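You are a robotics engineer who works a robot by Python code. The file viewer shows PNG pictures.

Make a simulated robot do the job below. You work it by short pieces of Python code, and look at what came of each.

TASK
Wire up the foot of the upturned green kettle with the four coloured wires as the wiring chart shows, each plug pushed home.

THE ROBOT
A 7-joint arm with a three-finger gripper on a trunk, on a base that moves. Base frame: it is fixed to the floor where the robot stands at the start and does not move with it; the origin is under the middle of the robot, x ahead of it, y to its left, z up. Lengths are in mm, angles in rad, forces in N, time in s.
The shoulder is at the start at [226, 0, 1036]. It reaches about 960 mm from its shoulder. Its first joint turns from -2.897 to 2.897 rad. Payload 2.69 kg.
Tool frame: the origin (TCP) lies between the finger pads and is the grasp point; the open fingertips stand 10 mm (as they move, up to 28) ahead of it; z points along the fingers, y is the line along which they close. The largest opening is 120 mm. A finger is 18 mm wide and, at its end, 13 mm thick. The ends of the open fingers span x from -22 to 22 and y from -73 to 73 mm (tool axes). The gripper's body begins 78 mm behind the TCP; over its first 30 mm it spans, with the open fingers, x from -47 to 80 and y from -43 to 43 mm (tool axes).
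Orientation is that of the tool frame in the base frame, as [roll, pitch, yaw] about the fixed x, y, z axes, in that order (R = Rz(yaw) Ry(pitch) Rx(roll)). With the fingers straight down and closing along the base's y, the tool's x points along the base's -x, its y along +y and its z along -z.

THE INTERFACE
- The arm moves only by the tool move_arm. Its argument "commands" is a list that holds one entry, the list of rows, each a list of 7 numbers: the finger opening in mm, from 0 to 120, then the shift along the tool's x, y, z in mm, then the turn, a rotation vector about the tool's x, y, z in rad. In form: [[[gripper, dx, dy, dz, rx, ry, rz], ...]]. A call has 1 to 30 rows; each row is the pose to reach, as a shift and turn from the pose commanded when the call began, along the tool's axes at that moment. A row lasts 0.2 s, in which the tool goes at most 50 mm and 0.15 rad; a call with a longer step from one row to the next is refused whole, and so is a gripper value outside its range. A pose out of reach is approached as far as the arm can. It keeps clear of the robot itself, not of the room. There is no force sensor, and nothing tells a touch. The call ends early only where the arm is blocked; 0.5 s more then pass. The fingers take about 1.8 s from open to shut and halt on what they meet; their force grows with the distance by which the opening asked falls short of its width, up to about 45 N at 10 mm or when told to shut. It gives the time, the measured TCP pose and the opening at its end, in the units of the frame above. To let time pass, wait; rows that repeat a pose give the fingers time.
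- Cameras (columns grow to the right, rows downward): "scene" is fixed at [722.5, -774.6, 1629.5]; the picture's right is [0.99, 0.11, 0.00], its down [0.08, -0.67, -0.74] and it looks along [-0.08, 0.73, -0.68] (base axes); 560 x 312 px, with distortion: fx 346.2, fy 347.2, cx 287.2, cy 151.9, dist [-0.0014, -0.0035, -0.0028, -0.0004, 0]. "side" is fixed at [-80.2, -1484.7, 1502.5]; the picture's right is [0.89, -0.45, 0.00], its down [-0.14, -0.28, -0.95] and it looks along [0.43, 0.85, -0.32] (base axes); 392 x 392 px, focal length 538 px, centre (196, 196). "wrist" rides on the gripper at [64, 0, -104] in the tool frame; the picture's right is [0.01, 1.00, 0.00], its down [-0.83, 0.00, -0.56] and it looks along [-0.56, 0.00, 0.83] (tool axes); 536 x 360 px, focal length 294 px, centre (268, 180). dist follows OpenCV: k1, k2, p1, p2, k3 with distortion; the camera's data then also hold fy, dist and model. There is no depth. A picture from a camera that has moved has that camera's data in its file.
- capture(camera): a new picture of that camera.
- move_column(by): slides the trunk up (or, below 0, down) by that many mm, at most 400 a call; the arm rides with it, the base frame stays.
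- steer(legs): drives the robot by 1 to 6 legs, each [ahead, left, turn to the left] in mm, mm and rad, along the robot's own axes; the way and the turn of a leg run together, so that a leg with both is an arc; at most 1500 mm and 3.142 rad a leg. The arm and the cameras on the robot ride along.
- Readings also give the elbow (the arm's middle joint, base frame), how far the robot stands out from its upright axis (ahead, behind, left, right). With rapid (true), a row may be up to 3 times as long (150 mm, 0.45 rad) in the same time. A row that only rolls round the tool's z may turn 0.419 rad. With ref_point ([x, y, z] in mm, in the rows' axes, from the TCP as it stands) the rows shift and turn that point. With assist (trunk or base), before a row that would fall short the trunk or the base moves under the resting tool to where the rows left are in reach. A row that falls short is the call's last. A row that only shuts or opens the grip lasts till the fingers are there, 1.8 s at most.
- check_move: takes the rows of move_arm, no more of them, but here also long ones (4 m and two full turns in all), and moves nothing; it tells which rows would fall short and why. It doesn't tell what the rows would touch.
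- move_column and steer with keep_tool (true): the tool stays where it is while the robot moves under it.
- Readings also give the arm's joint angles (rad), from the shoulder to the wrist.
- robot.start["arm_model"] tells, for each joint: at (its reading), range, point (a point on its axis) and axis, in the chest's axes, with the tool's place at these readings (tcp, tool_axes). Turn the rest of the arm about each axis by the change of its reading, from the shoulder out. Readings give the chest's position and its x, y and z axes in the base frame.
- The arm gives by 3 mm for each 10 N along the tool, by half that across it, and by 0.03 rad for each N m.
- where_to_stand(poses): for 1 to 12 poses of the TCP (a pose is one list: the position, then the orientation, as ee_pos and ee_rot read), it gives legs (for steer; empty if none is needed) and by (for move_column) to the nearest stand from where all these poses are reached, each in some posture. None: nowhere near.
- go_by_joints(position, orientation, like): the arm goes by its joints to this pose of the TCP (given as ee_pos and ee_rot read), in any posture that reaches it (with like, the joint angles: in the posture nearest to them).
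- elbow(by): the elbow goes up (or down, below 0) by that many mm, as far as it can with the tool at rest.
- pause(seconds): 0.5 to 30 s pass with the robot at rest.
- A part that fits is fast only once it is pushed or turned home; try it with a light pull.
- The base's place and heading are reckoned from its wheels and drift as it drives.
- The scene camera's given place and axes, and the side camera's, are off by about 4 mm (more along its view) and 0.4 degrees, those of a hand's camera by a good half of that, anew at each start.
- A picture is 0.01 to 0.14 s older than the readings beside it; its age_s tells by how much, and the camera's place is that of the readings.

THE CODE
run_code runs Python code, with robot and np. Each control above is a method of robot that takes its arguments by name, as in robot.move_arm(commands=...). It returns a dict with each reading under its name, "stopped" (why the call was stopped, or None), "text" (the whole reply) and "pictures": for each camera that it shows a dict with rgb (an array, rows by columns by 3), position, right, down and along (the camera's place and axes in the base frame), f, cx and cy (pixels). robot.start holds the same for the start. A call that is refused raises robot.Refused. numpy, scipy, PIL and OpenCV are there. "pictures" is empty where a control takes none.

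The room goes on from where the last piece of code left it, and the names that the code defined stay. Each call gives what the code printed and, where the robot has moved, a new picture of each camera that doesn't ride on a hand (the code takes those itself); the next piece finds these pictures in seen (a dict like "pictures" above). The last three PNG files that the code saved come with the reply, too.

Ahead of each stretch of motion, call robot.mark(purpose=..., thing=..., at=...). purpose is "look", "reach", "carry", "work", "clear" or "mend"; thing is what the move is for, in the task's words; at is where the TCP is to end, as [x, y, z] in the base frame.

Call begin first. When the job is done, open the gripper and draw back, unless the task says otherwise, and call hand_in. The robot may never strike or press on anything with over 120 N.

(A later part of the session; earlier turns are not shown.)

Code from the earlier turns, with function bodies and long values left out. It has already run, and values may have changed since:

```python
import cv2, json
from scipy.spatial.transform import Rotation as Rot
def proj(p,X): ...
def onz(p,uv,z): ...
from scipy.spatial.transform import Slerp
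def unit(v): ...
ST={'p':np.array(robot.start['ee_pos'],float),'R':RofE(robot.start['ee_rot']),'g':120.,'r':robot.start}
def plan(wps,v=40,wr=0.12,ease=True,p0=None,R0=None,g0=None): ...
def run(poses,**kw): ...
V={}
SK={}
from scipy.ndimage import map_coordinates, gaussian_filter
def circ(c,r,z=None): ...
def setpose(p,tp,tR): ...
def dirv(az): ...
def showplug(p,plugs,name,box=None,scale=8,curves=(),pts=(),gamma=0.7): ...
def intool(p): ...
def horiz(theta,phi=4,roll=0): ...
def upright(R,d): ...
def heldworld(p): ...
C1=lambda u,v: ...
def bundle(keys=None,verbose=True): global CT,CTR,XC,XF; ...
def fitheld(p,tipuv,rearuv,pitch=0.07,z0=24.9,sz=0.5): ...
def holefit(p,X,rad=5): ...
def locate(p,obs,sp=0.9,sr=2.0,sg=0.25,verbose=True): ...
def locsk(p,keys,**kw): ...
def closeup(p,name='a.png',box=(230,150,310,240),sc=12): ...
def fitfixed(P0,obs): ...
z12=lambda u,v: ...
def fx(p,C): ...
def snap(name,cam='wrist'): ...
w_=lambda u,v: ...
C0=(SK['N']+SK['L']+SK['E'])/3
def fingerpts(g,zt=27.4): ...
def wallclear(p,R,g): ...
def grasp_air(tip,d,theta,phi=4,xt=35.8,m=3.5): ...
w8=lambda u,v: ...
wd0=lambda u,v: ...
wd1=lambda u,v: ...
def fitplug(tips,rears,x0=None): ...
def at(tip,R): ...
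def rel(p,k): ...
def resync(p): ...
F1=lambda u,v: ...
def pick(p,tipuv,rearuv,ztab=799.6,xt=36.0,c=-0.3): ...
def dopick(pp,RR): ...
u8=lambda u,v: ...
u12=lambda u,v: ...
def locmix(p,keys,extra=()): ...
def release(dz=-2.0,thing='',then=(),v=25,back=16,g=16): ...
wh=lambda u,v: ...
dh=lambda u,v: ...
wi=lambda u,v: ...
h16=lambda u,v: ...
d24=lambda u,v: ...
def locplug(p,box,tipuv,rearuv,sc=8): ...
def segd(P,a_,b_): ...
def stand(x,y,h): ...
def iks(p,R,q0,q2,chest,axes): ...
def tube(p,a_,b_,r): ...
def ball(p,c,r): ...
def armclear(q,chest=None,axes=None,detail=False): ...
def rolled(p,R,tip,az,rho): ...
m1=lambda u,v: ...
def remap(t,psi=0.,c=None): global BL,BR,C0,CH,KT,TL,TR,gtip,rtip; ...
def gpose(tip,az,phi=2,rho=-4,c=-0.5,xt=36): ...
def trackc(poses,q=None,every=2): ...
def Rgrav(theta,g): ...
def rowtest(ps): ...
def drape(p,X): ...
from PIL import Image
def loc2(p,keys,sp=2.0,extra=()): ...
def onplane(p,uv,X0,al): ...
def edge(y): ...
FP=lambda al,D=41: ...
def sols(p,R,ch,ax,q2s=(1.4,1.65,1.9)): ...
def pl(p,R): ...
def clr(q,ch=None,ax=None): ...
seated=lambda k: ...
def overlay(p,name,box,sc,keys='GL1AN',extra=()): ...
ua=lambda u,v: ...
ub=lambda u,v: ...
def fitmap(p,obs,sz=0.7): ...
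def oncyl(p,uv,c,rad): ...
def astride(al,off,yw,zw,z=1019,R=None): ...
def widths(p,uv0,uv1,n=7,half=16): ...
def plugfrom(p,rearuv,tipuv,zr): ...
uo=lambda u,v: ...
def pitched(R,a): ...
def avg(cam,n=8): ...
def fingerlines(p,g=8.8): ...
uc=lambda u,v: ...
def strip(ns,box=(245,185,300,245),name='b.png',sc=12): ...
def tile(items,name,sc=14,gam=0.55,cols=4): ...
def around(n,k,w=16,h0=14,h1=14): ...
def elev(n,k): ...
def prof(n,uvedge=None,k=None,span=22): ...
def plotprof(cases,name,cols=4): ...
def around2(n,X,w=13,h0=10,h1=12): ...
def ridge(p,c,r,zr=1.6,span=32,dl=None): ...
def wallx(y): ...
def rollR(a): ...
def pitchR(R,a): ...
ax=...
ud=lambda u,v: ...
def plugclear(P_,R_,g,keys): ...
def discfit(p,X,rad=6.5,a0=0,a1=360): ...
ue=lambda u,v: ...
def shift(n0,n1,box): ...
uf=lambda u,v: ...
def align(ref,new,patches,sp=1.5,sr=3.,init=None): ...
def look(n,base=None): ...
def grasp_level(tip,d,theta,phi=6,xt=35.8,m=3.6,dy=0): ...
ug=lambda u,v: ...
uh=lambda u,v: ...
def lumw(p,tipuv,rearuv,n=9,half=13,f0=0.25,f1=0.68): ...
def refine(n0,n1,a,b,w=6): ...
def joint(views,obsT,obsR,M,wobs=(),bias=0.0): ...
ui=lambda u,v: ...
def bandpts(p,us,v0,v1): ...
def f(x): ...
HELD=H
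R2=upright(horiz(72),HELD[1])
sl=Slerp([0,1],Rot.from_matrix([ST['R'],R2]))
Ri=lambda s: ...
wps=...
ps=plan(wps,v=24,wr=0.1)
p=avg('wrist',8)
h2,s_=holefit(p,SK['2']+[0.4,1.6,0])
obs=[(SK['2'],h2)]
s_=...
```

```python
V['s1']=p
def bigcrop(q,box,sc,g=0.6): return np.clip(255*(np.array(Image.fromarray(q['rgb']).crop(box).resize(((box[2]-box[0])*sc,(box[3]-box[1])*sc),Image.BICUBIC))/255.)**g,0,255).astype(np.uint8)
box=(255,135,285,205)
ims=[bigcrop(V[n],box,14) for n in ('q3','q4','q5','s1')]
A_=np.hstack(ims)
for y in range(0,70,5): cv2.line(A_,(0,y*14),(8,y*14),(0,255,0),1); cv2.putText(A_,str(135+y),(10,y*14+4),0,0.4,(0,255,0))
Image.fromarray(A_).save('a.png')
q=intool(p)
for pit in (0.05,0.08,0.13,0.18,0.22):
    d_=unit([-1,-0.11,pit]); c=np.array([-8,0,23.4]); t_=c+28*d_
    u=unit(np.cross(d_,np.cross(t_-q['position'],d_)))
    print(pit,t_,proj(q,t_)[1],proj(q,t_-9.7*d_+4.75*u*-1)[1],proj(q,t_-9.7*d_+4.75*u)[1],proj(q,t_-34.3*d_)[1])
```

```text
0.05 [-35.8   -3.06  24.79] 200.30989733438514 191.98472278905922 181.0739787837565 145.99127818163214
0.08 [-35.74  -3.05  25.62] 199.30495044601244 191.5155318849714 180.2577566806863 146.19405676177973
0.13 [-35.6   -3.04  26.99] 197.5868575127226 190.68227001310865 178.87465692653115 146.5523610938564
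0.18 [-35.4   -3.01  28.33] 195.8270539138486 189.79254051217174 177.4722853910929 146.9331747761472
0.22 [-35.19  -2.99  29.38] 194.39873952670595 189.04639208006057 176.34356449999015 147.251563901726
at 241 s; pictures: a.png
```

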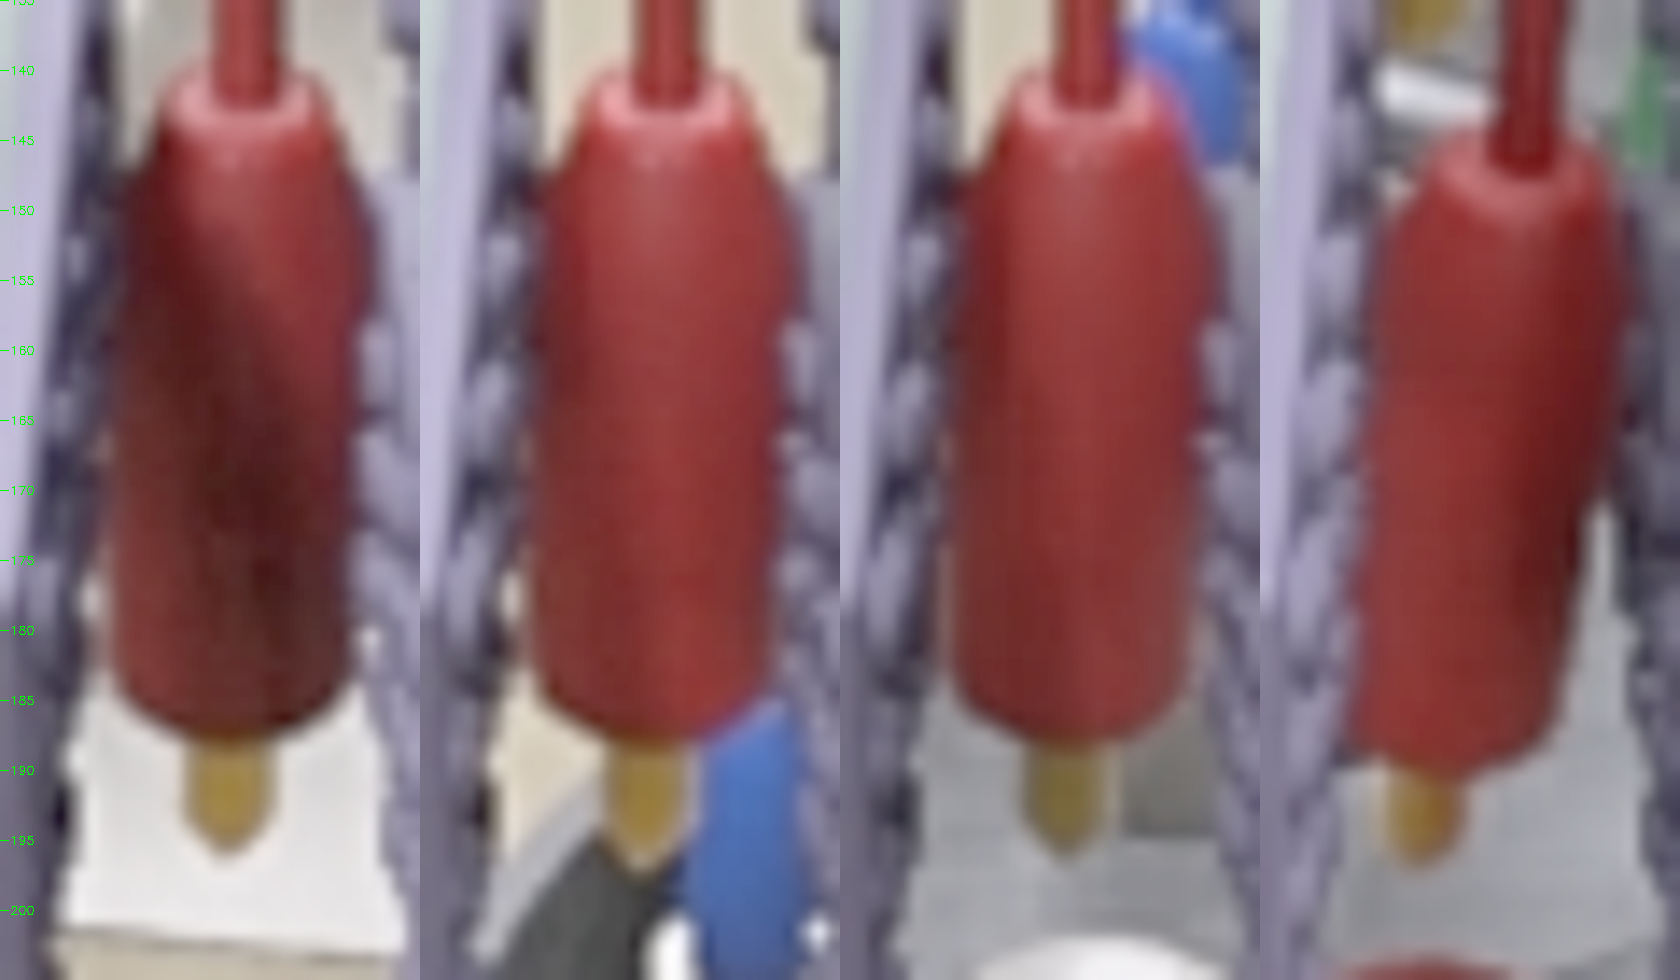

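```python
HELD=fitheld(p,np.array([255+(1420-1260)/14,135+872/14]),np.array([255+(1528-1260)/14,135+164/14]),0.17,23.3)
# socket 2 as this picture shows it
S2=onz(p,h2,SK['2'][2]+0.2); print('hole',S2,SK['2']); SK['2'][:2]=S2[:2]
rel(p,'2')
dR=p['tR']@ST['R'].T; dp=p['tp']-ST['p']; print(Rot.from_matrix(dR).as_rotvec())
Rw=upright(p['tR'],HELD[1]); Pw=at(SK['2']+[0,0,2.8],Rw)[0]
Rc=dR.T@Rw; Pc=Pw-dp
print(Pc-ST['p'],Rot.from_matrix(Rc@ST['R'].T).as_rotvec())
robot.mark(purpose='carry',thing='red wire, plug for socket 2',at=[float(x) for x in Pc])
r=run(plan([(Pc,Rc,None)],v=4,wr=0.02,ease=False))
p=avg('wrist',8); V['s2']=p
closeup(p,'b.png',(230,135,310,235),10); rel(p,'2')
```

```text
held [-35.46  -2.88  27.46  -0.11   0.16] [ 0.08 -1.03 -0.07  0.79 -1.07 -0.45]
hole [ 699.18 -366.77  999.7 ] [ 699.02 -367.    999.5 ]

tip-socket [-2.4  -0.83 12.95] offset [-0.98 -1.15 -0.99]
[ 0.01  0.01 -0.01]
[ 2.35  2.05 -9.52] [-0.03 -0.   -0.  ]
t 242.2 pos [ 692.8 -386.1 1041.1] err [ 0.64 -0.43 -1.61] roterr(mrad) [ 1.77  1.29 -6.21] g 9.5 stopped None
  q [1.37, 1.566, -1.461, 1.998, -0.363, 0.661, -1.3] elbow [307.2, -792.0, 1044.8] chest [100.1, -444.7, 1038.9]

tip-socket [1.58 0.82 2.23] offset [ 0.43 -0.08 -1.47]
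at 242 s; pictures: scene, side, b.png
```

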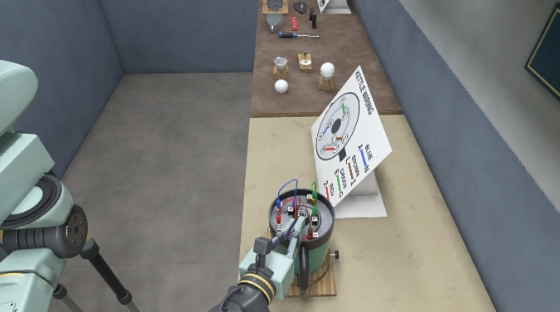

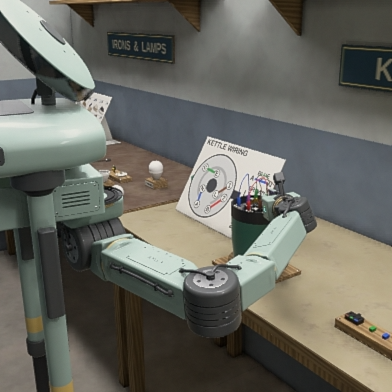

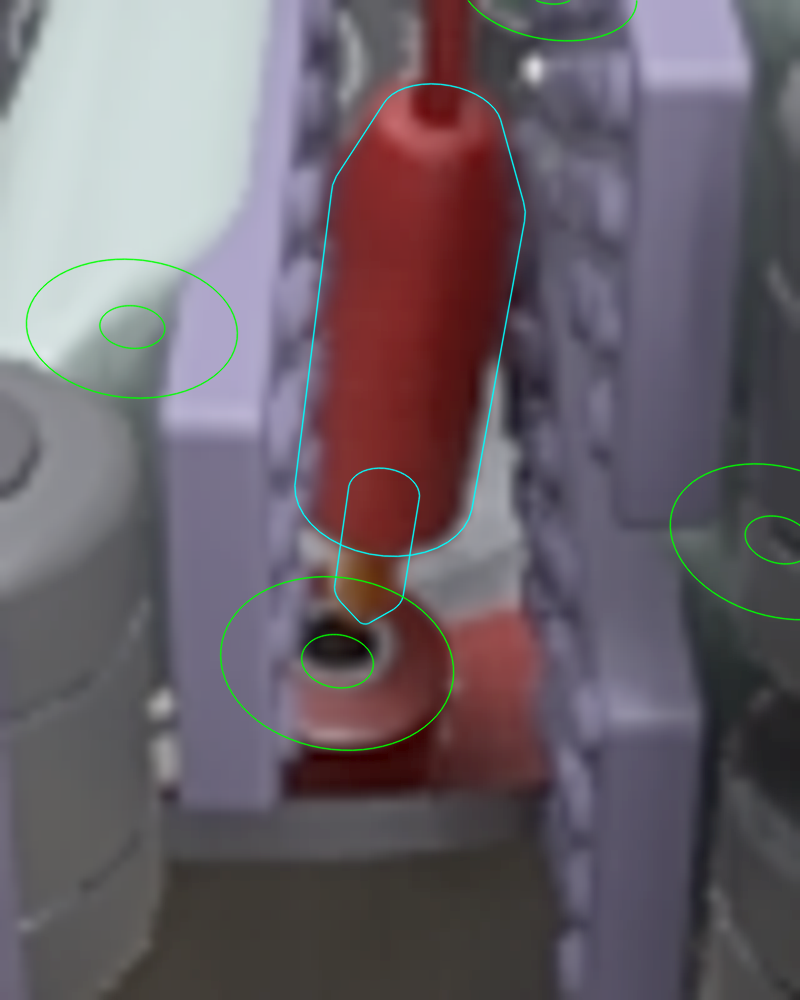

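```python
setpose(p,*p['prior'])
h2,s_=holefit(p,np.array([230+34.0,135+64.2])); print(h2,s_)
obs=[(SK['2']+[0,0,0.2],h2)]
for k,a0,a1 in (('A',130,330),('B',130,270)):
    # same features as seen in s1
    uv1,_,dx1=discfit(V['s1'],SK[k],6.5,a0,a1); X=SK[k]+[dx1[0],dx1[1],0]
    uv,s_,dx=discfit(p,SK[k]+[0,0.8,0],6.5,a0,a1); print(k,uv,s_,dx1); obs.append((X,uv))
locate(p,obs,sp=1.5,sr=3); e=rel(p,'2')
print('tool-ish: right',e@dirv(72-90),'fwd',e@dirv(72),'plug dir',heldworld(p)[1])
showplug(p,[seated(k) for k in 'ABNG']+[heldworld(p)],'a.png',(135,80,345,235),6,curves=[circ(SK[k],6.5) for k in 'ABN2G']+[circ(SK['2']+[0,0,0.2],2)]+[circ(C0,r_,C0[2]+3.4) for r_ in (71,74.3)])
```

```text
[263.61 199.21] 56.91012266536843
A [164.68 136.03] 73.30098561541077 [-0.23 -0.28]
B [181.09 175.96] 65.78218524245213 [-0.01 -0.32]
pose shift [-0.33 -1.37  0.25  1.32  1.36 -2.65] resid [-0.    0.16  0.14 -0.12 -0.12 -0.05]

tip-socket [ 1.25 -0.51  2.5 ] offset [ 0.1  -1.45 -1.22]
tool-ish: right 1.3447212028478714 fwd -0.10415853682778456 plug dir [ 0.01 -0.01 -1.  ]
at 242 s; pictures: a.png
```

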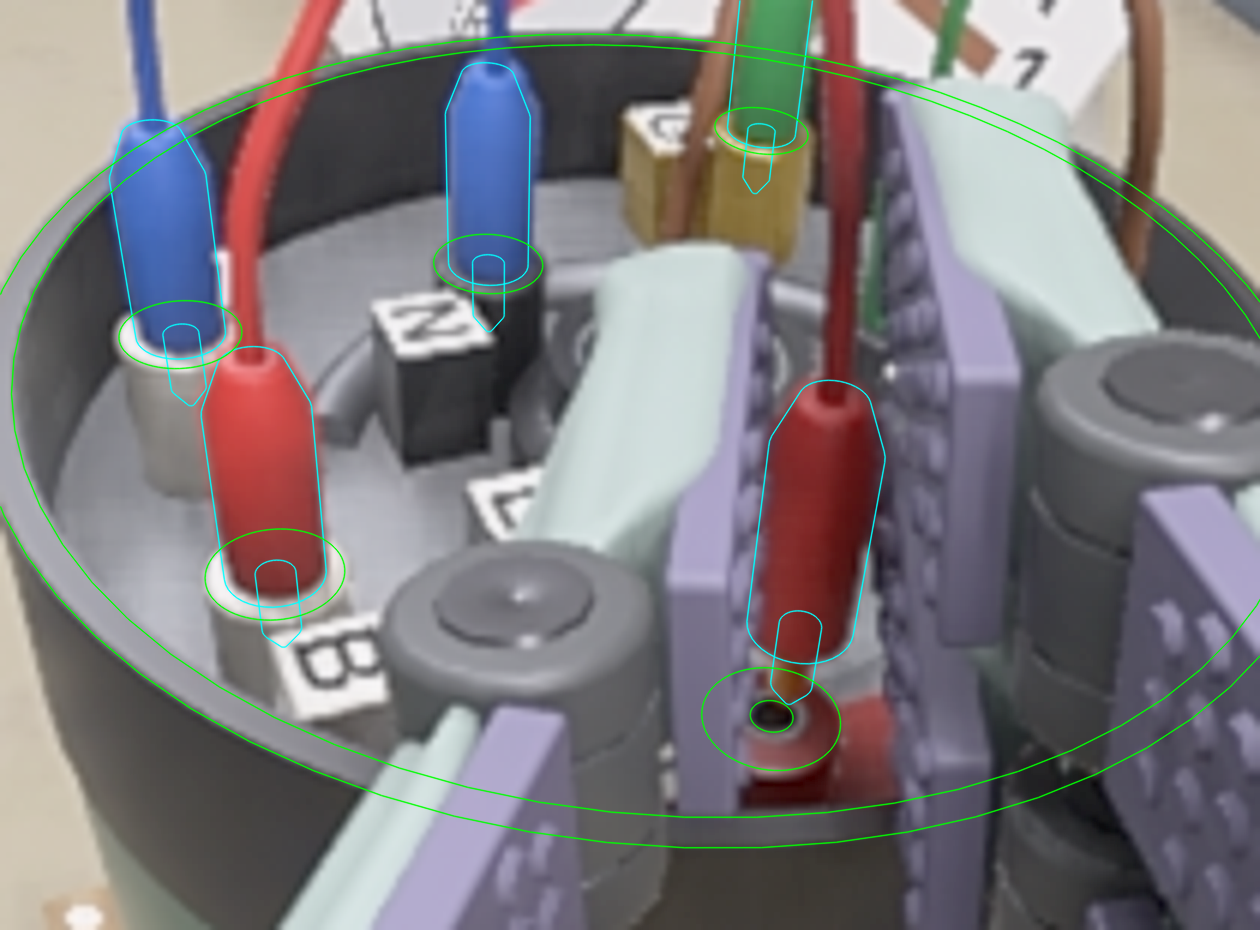

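```python
P1=ST['p']+[-e[0],-e[1],-1.0]; P2=P1+[0,0,-2.0]
robot.mark(purpose='work',thing='red wire, plug into socket 2',at=[float(x) for x in P2+[0,0,-9]])
r=run([(P1,ST['R'],ST['g']),(P2,ST['R'],ST['g'])])
p=avg('wrist',8); V['s3']=p
def locAB(p,name=None):
    setpose(p,*p['prior'])
    align(V['s2'],p,[((176,180,198,200),999.5),((196,128,218,141),999.5),((152,128,168,143),999.5),((238,96,250,106),999.5),((255,212,280,226),1002.9)],sp=1.5,sr=3)
locAB(p); e=rel(p,'2'); print('right',e@dirv(-18),'fwd',e@dirv(72),heldworld(p)[1])
closeup(p,'b.png',(230,135,310,235),10)
```

```text
t 243.1 pos [ 691.4 -386.1 1038.1] err [ 0.48 -0.95 -1.61] roterr(mrad) [ 2.06  0.35 -5.11] g 9.5 stopped None
  q [1.375, 1.56, -1.464, 2.005, -0.367, 0.658, -1.304] elbow [305.0, -788.7, 1038.1] chest [100.0, -444.7, 1038.9]
align [-0.   -2.25  1.95 -1.34  2.83 -0.26] rms 0.29

tip-socket [-0.2  -1.55  1.03] offset [-0.04 -2.96  0.35]
right 0.2845652585924995 fwd -1.537918972843442 [ 0.   -0.01 -1.  ]
at 243 s; pictures: scene, side, b.png
```

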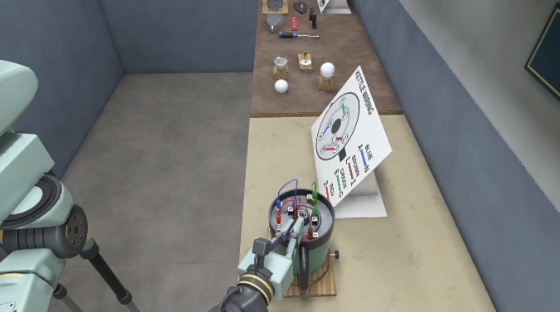

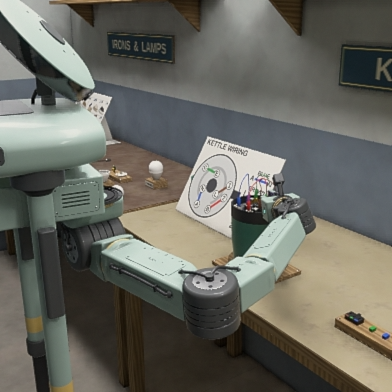

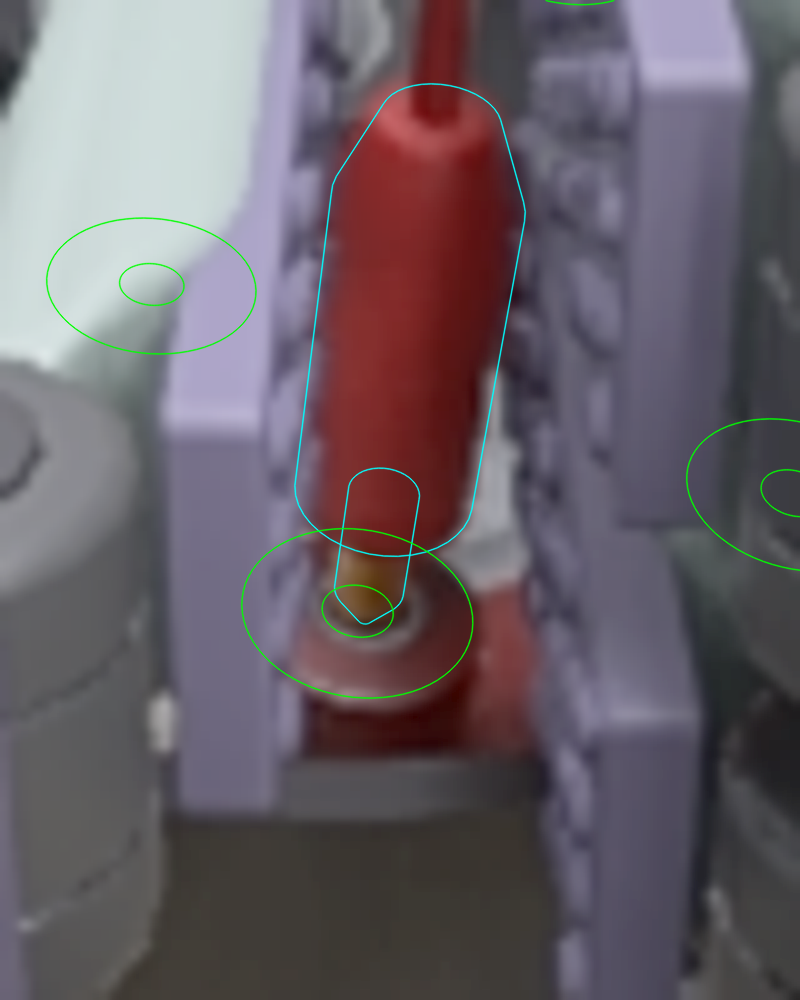

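```python
P1=ST['p']+[0,0.2,-2.0]; P2=ST['p']+[0,0.3,-4.0]
r=run([(P1,ST['R'],ST['g']),(P2,ST['R'],ST['g'])])
p=avg('wrist',8); V['s4']=p
def locAB(p):
    setpose(p,*p['prior']); obs=[]
    for k,a0,a1 in (('A',130,330),('B',130,270)):
        uv1,_,dx1=discfit(V['s1'],SK[k],6.5,a0,a1); X=SK[k]+[dx1[0],dx1[1],0]
        uv,s_,dx=discfit(p,SK[k]+[0,0.8,0],6.5,a0,a1); obs.append((X,uv))
    setpose(p,p['prior'][0]+[-0.33,-1.35,0.2],p['prior'][1]); pr=p['prior']; p['prior']=(p['tp'].copy(),p['tR'].copy())
    locate(p,obs,sp=0.5,sr=3); p['prior']=pr
locAB(p); e=rel(p,'2'); print('right',e@dirv(-18),'fwd',e@dirv(72),heldworld(p)[1])
closeup(p,'b.png',(230,135,310,235),10)
print('plug shift',shift('s2','s4',(264,140,280,156)),shift('s2','s4',(268,165,280,182)))
strip(['s2','s3','s4'],(250,135,295,215),'a.png',11)
```

```text
t 243.7 pos [ 690.  -387.4 1035.9] err [-0.92 -2.55  0.19] roterr(mrad) [ 5.04  0.88 -4.07] g 9.5 stopped None
  q [1.375, 1.555, -1.47, 2.004, -0.37, 0.661, -1.307] elbow [303.0, -788.0, 1035.2] chest [99.7, -444.8, 1039.0]
pose shift [ 0.52  0.56  0.79  3.35  0.43 -3.88] resid [ 0.22 -0.19 -0.13  0.02]

tip-socket [-0.37 -0.79 -2.13] offset [-0.3  -2.73  1.05]
right -0.10942241145842788 fwd -0.8623097675542578 [ 0.01 -0.   -1.  ]
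plug shift [-0.14 -0.09] [0.02 0.46]
at 244 s; pictures: scene, side, b.png, a.png
```

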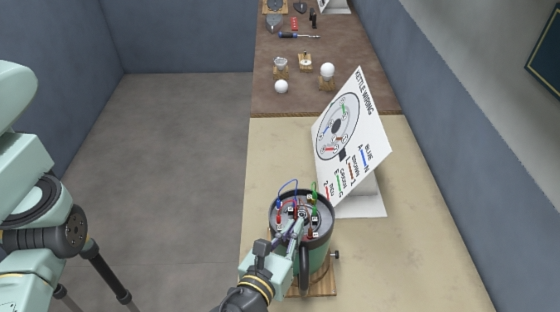

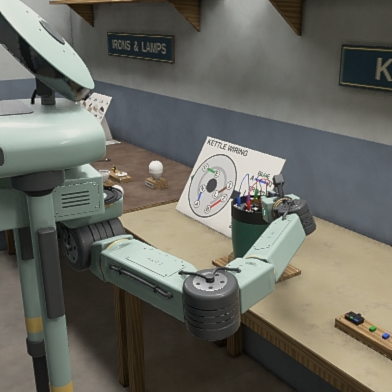

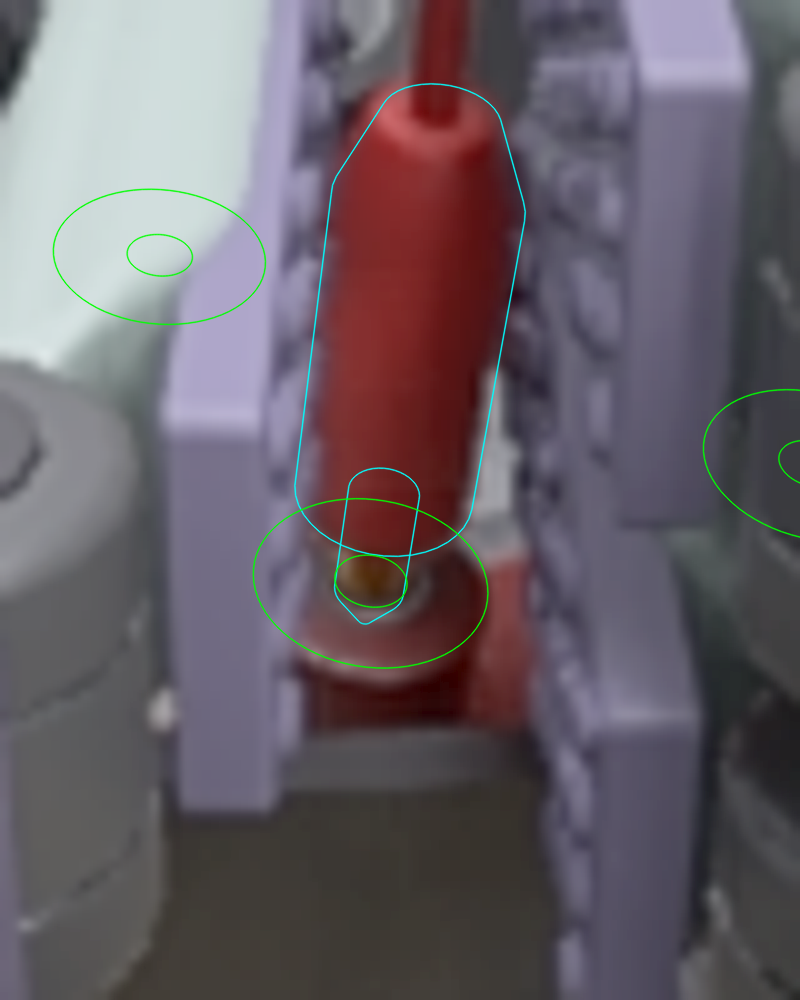

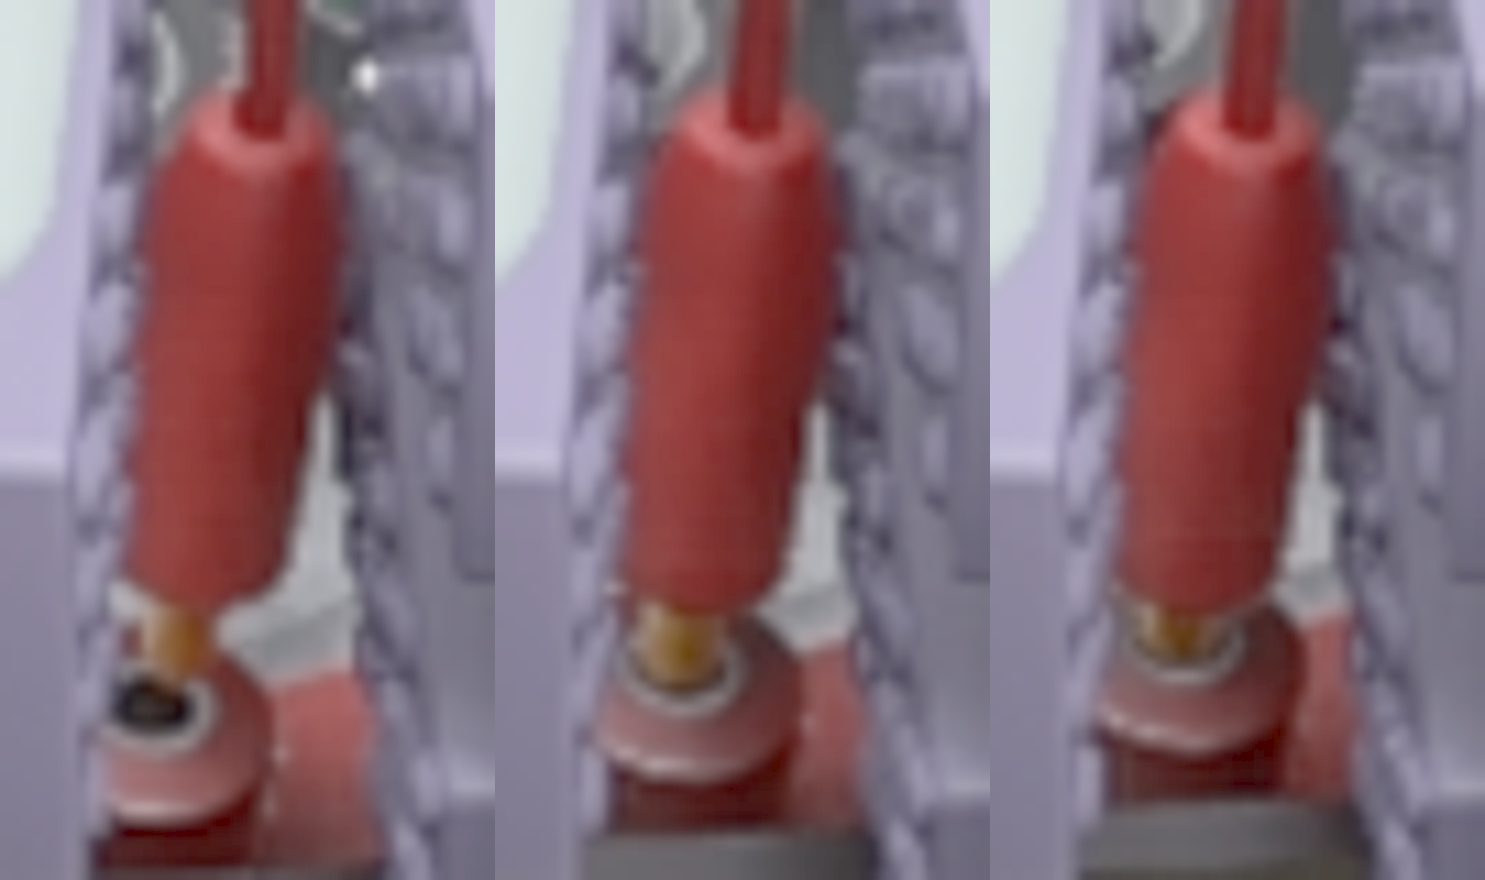

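```python
P0=ST['p'].copy()
r=run([(P0+[0,0,-z],ST['R'],ST['g']) for z in (2,4,6,7.5)])
p=avg('wrist',8); V['s5']=p
locAB(p); e=rel(p,'2'); print('right',e@dirv(-18),'fwd',e@dirv(72),heldworld(p)[1])
closeup(p,'b.png',(230,135,310,235),10)
print('plug shift',shift('s2','s5',(264,140,280,156)))
strip(['s2','s4','s5'],(250,135,295,215),'a.png',11)
```

```text
t 244.7 pos [ 691.1 -387.6 1030.8] err [ 0.18 -2.75  2.59] roterr(mrad) [ 9.33 -2.58 -7.61] g 9.5 stopped None
  q [1.375, 1.539, -1.478, 2.005, -0.377, 0.656, -1.318] elbow [306.3, -790.6, 1031.4] chest [101.1, -444.0, 1039.4]
pose shift [ 0.5   0.24  0.33  1.18 -0.12 -2.08] resid [ 0.09 -0.05 -0.02 -0.02]

tip-socket [-0.07 -0.96 -7.21] offset [-0.17 -2.99  3.39]
right 0.23458659404061166 fwd -0.9323740056815227 [ 0.01  0.   -1.  ]
plug shift [-0.42  0.19]
at 245 s; pictures: scene, side, b.png, a.png
```

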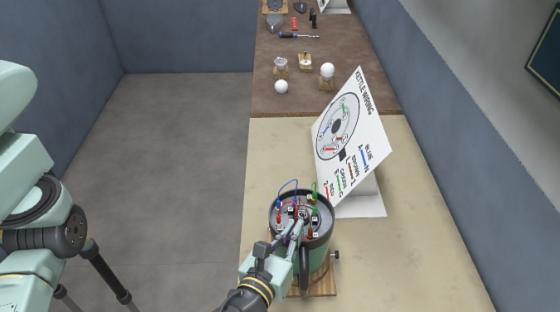

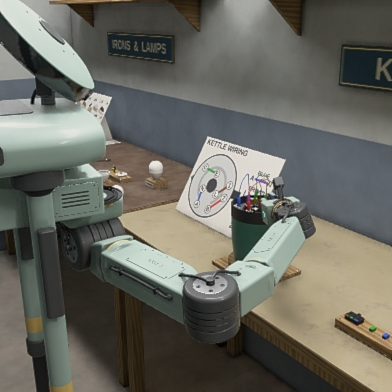

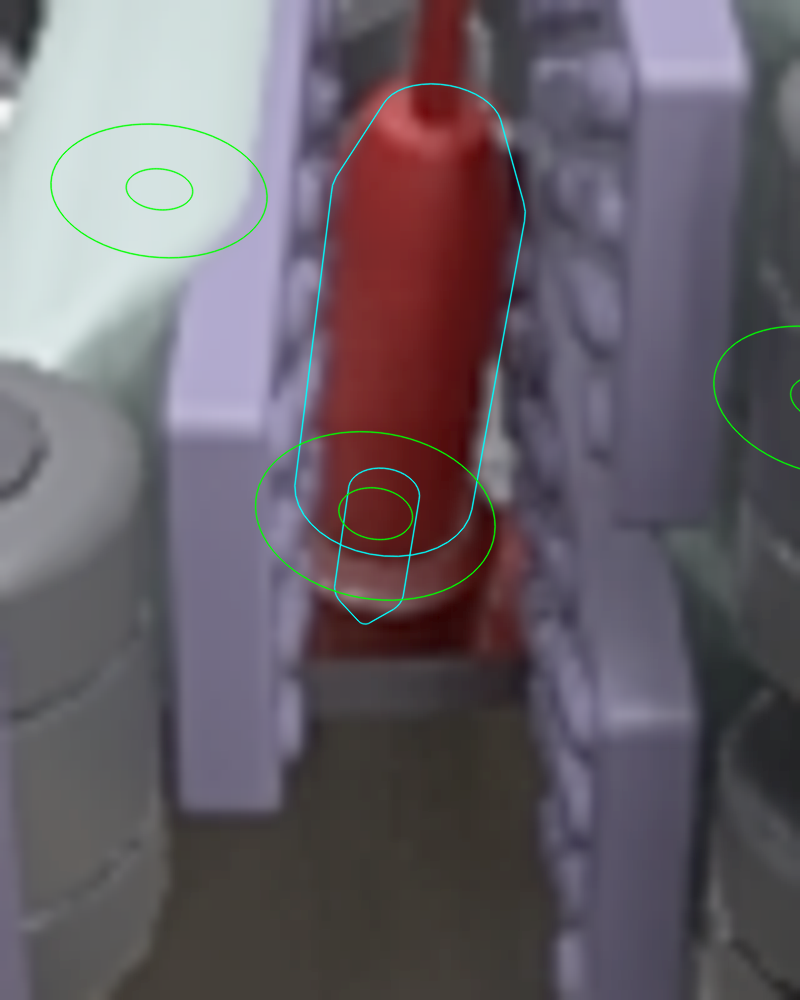

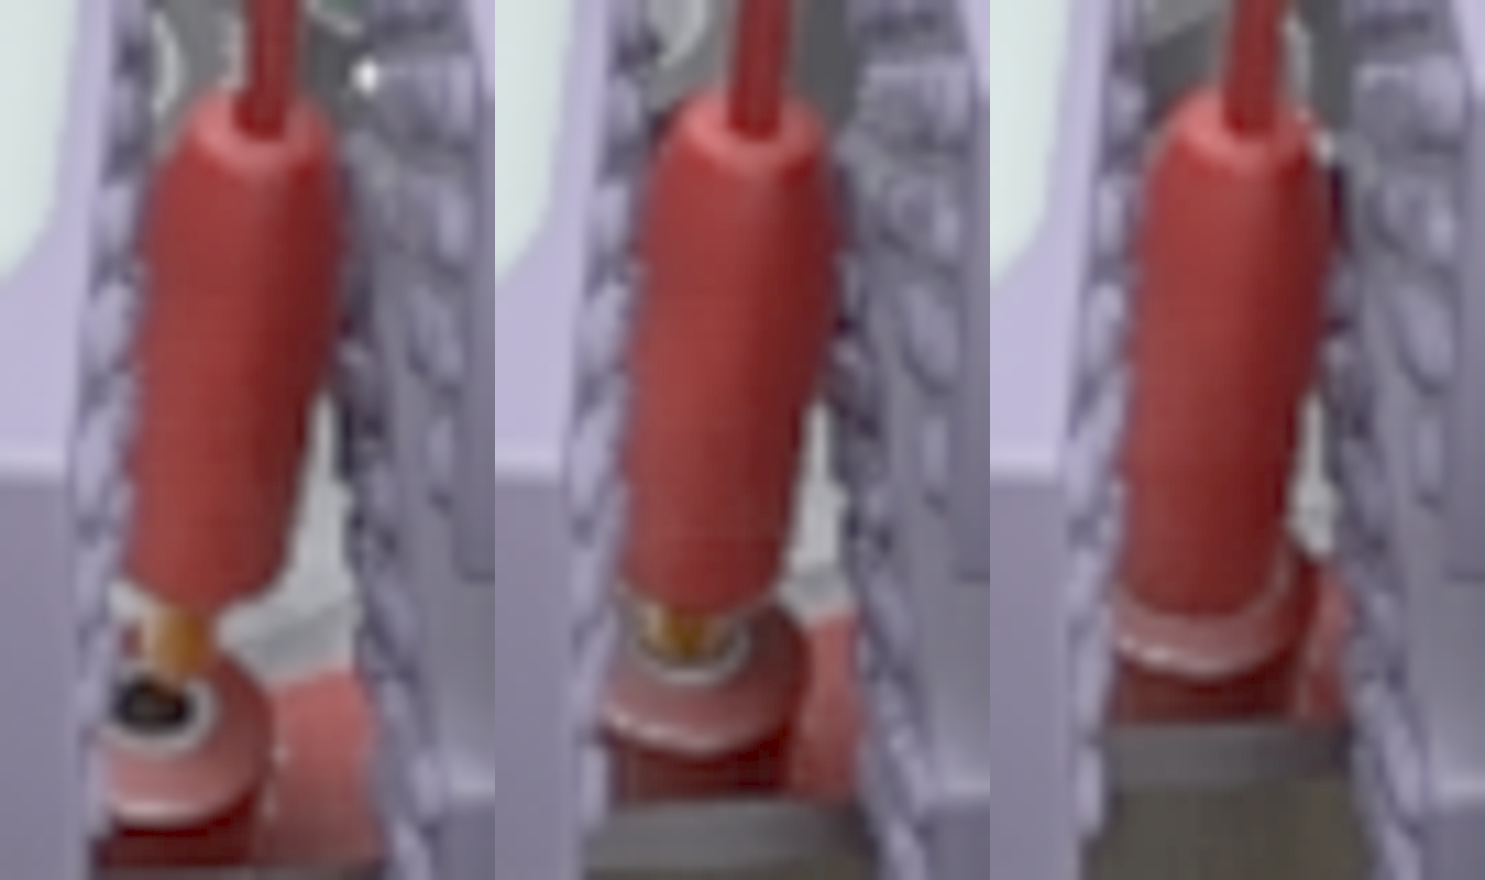

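```python
P0=ST['p'].copy()
r=run([(P0+[0,0,-z],ST['R'],ST['g']) for z in (2,3.8,4.8)])
p=avg('wrist',8); V['s6']=p
locAB(p); e=rel(p,'2'); print('right',e@dirv(-18),'fwd',e@dirv(72),heldworld(p)[1])
closeup(p,'b.png',(230,135,310,235),10)
print('plug shift',shift('s2','s6',(264,140,280,156)))
strip(['s4','s5','s6'],(250,135,295,215),'a.png',11)
```

```text
t 245.4 pos [ 689.6 -386.8 1030.8] err [-1.32 -1.95  7.39] roterr(mrad) [18.33 -6.87 -5.93] g 9.5 stopped None
  q [1.379, 1.529, -1.478, 2.009, -0.379, 0.653, -1.323] elbow [303.9, -787.2, 1027.7] chest [100.8, -444.1, 1039.5]
pose shift [ 0.35  0.26  0.27  0.72 -0.09 -2.69] resid [ 0.18 -0.02 -0.12 -0.04]

tip-socket [-0.34 -0.84 -7.5 ] offset [-0.66 -3.18  7.69]
right -0.06774450902610239 fwd -0.9056616560570683 [ 0.01  0.01 -1.  ]
plug shift [-0.68  0.19]
at 245 s; pictures: scene, side, b.png, a.png
```

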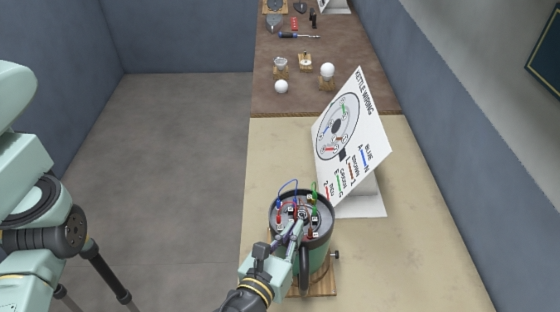

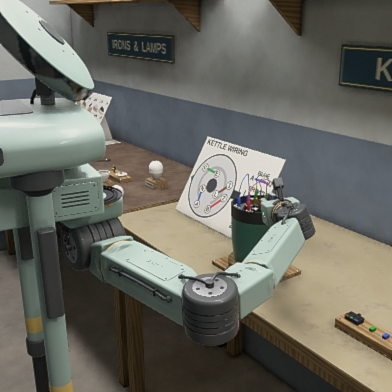

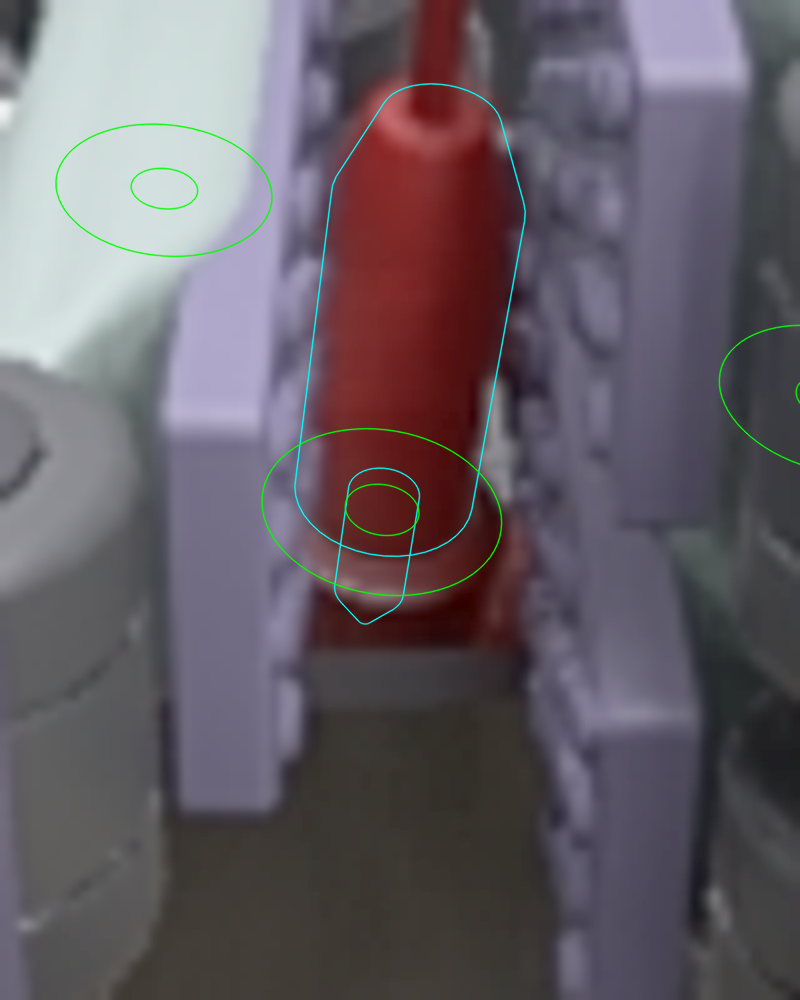

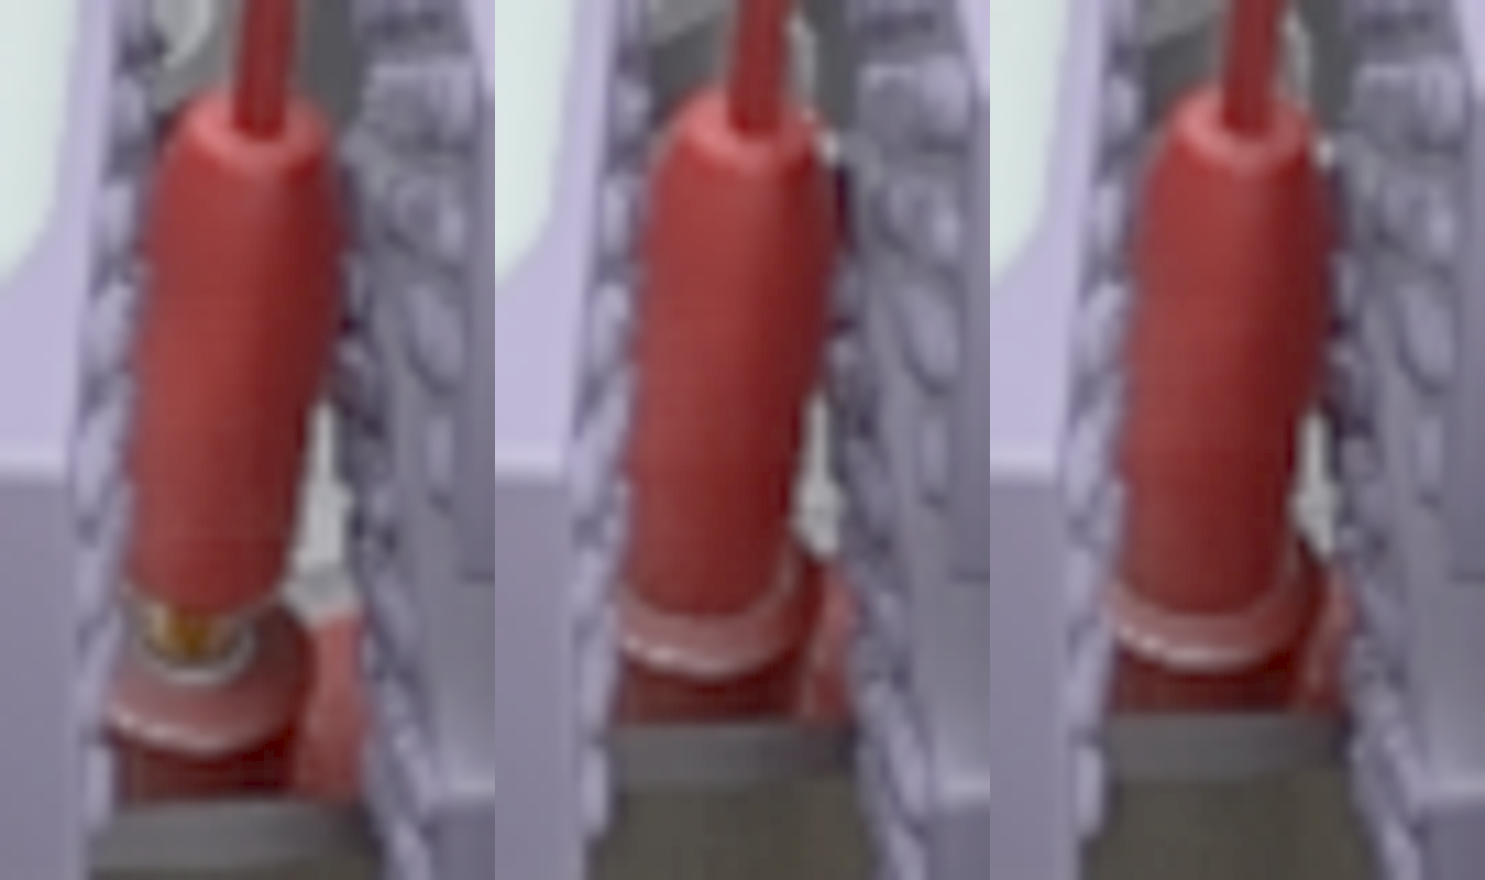

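```python
strip(['c6','e5','g6','j6','n8','q21','s6'],(252,172,288,210),'a.png',8)
strip(['c7','e4','q20','s5','s6'],(254,176,286,204),'b.png',12)
for n in ['c5','c6','c7','e4','e5','g5','g6','j5','j6','n7','n8','q19','q20','q21','s3','s4','s5','s6']:
    q=V[n]; print(n,q['ee_p']-q['cmd'][0],'pitch',round(float(-q['tR'][2,2]),3),q['ee_p'])
```

```text
c5 [-0.77 -0.19  3.68] pitch 0.062 [ 685.1 -345.1 1026.6]
c6 [-0.77 -0.29  5.58] pitch 0.059 [ 685.1 -345.2 1026.5]
c7 [-0.37  0.01 -1.62] pitch 0.071 [ 685.5 -344.9 1026.8]
e4 [-2.32  0.56  7.98] pitch 0.061 [ 711.4 -367.4 1029.5]
e5 [-0.32  0.56 -1.12] pitch 0.074 [ 713.4 -367.4 1028.2]
g5 [ 0.15 -0.27  5.47] pitch 0.06 [ 644.8 -305.9 1027.7]
g6 [ 0.55  0.13 -1.06] pitch 0.065 [ 645.2 -305.5 1027.8]
j5 [-2.69 -1.42  5.68] pitch 0.071 [ 670.8 -255.4 1027.5]
j6 [-2.39 -1.72 -1.9 ] pitch 0.086 [ 671.1 -255.7 1027.9]
n7 [0.49 0.96 4.85] pitch 0.026 [ 706.6 -238.5 1026.8]
n8 [ 0.99  0.56 -2.55] pitch 0.043 [ 707.1 -238.6 1027.2]
q19 [-0.9  -0.15 -1.47] pitch 0.088 [ 662.9 -361.6 1026.1]
q20 [-0.9   0.05 -2.07] pitch 0.092 [ 662.9 -361.4 1026.2]
q21 [-1.    0.05 -2.57] pitch 0.095 [ 662.8 -361.4 1026.4]
s3 [ 0.48 -0.95 -1.61] pitch 0.162 [ 691.4 -386.1 1038.1]
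s4 [-0.92 -2.55  0.19] pitch 0.155 [ 690.  -387.4 1035.9]
s5 [ 0.18 -2.75  2.59] pitch 0.152 [ 691.1 -387.6 1030.8]
s6 [-1.32 -1.95  7.39] pitch 0.143 [ 689.6 -386.8 1030.8]
at 245 s; pictures: b.png
```

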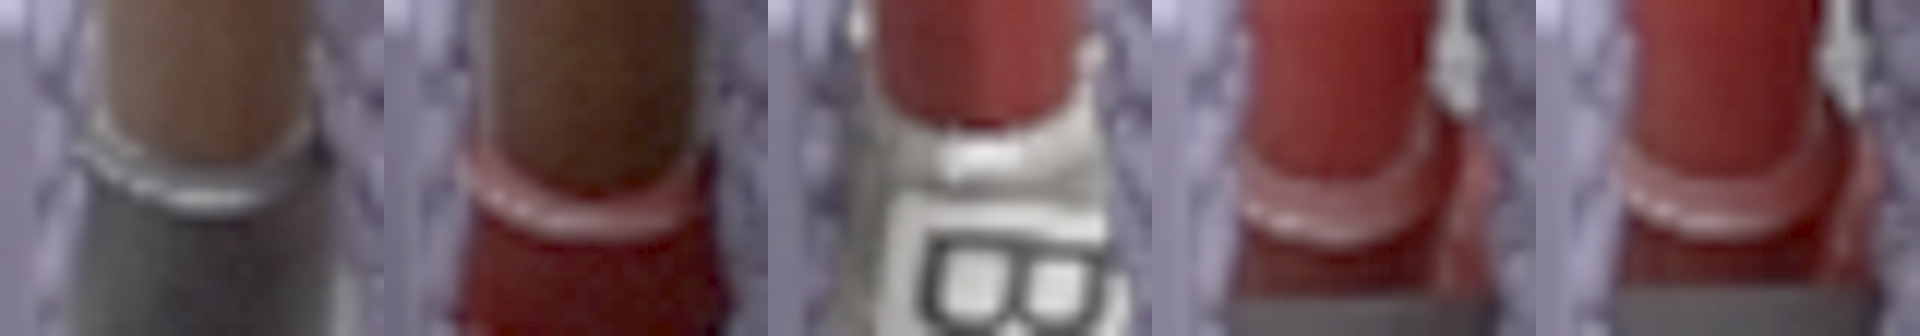

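```python
import matplotlib
matplotlib.use('Agg'); import matplotlib.pyplot as plt
fig,ax=plt.subplots(1,1,figsize=(12,7))
for n,u in (('e4',272.3),('e5',272.3),('c6',271.3),('s5',269.0),('s6',269.0),('s4',268.3),('s3',267.6),('s2',266.5)):
    im=V[n]['rgb'].astype(float); vs=np.arange(184,210,0.1)
    g=np.mean([map_coordinates(im[...,1],[vs-0.5,0*vs+u+du-0.5],order=3) for du in (-1,0,1)],0)
    ax.plot(vs,g,label=n)
ax.legend(); ax.grid(); ax.set_xticks(range(184,211)); fig.savefig('a.png')
```

```text
Traceback (most recent call last):
  File "code204", line 1, in <module>
    import matplotlib
ModuleNotFoundError: No module named 'matplotlib'
at 245 s; pictures: none, as the robot has not moved
```

```python
def edges(n,u,v0=184,v1=212):
    im=V[n]['rgb'].astype(float)@[0.299,0.587,0.114]; vs=np.arange(v0,v1,0.05)
    g=np.mean([map_coordinates(im,[vs-0.5,0*vs+u+du-0.5],order=3) for du in (-1,0,1)],0); dg=np.gradient(g,vs)
    pk=[(round(vs[i],2),int(dg[i])) for i in range(1,len(vs)-1) if abs(dg[i])>7 and abs(dg[i])>=abs(dg[i-1]) and abs(dg[i])>abs(dg[i+1])]
    print(n,[(float(a),b) for a,b in pk])
for n,u in (('e4',272.3),('e5',272.3),('c6',271.3),('c7',271.3),('s2',266.5),('s3',267.6),('s4',268.3),('s5',269.0),('s6',269.0)): edges(n,u)
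strip(['e3','e4','s6'],(252,140,292,204),'b.png',14)
```

```text
e4 [(193.4, 28), (195.5, -29), (206.8, 18)]
e5 [(193.05, 26), (194.55, 8), (196.1, -36), (206.75, 21)]
c6 [(190.05, 14), (191.85, 51), (193.25, -61)]
c7 [(190.05, 16), (191.85, 59), (193.25, -67)]
s2 [(190.0, 10), (198.05, -25), (201.65, 42), (203.2, -27), (207.75, 22), (209.25, -51)]
s3 [(191.05, 15), (196.85, -18), (198.6, 37), (200.15, -28), (203.85, 25), (205.55, -39), (211.0, 25)]
s4 [(195.85, 45), (197.15, -35), (201.6, 17), (203.15, -43), (208.0, 26)]
s5 [(191.3, 18), (194.65, 15), (196.15, -44), (200.95, 22)]
s6 [(191.0, 26), (193.8, 36), (195.3, -51), (199.95, 20), (205.9, -8)]
at 245 s; pictures: b.png
```

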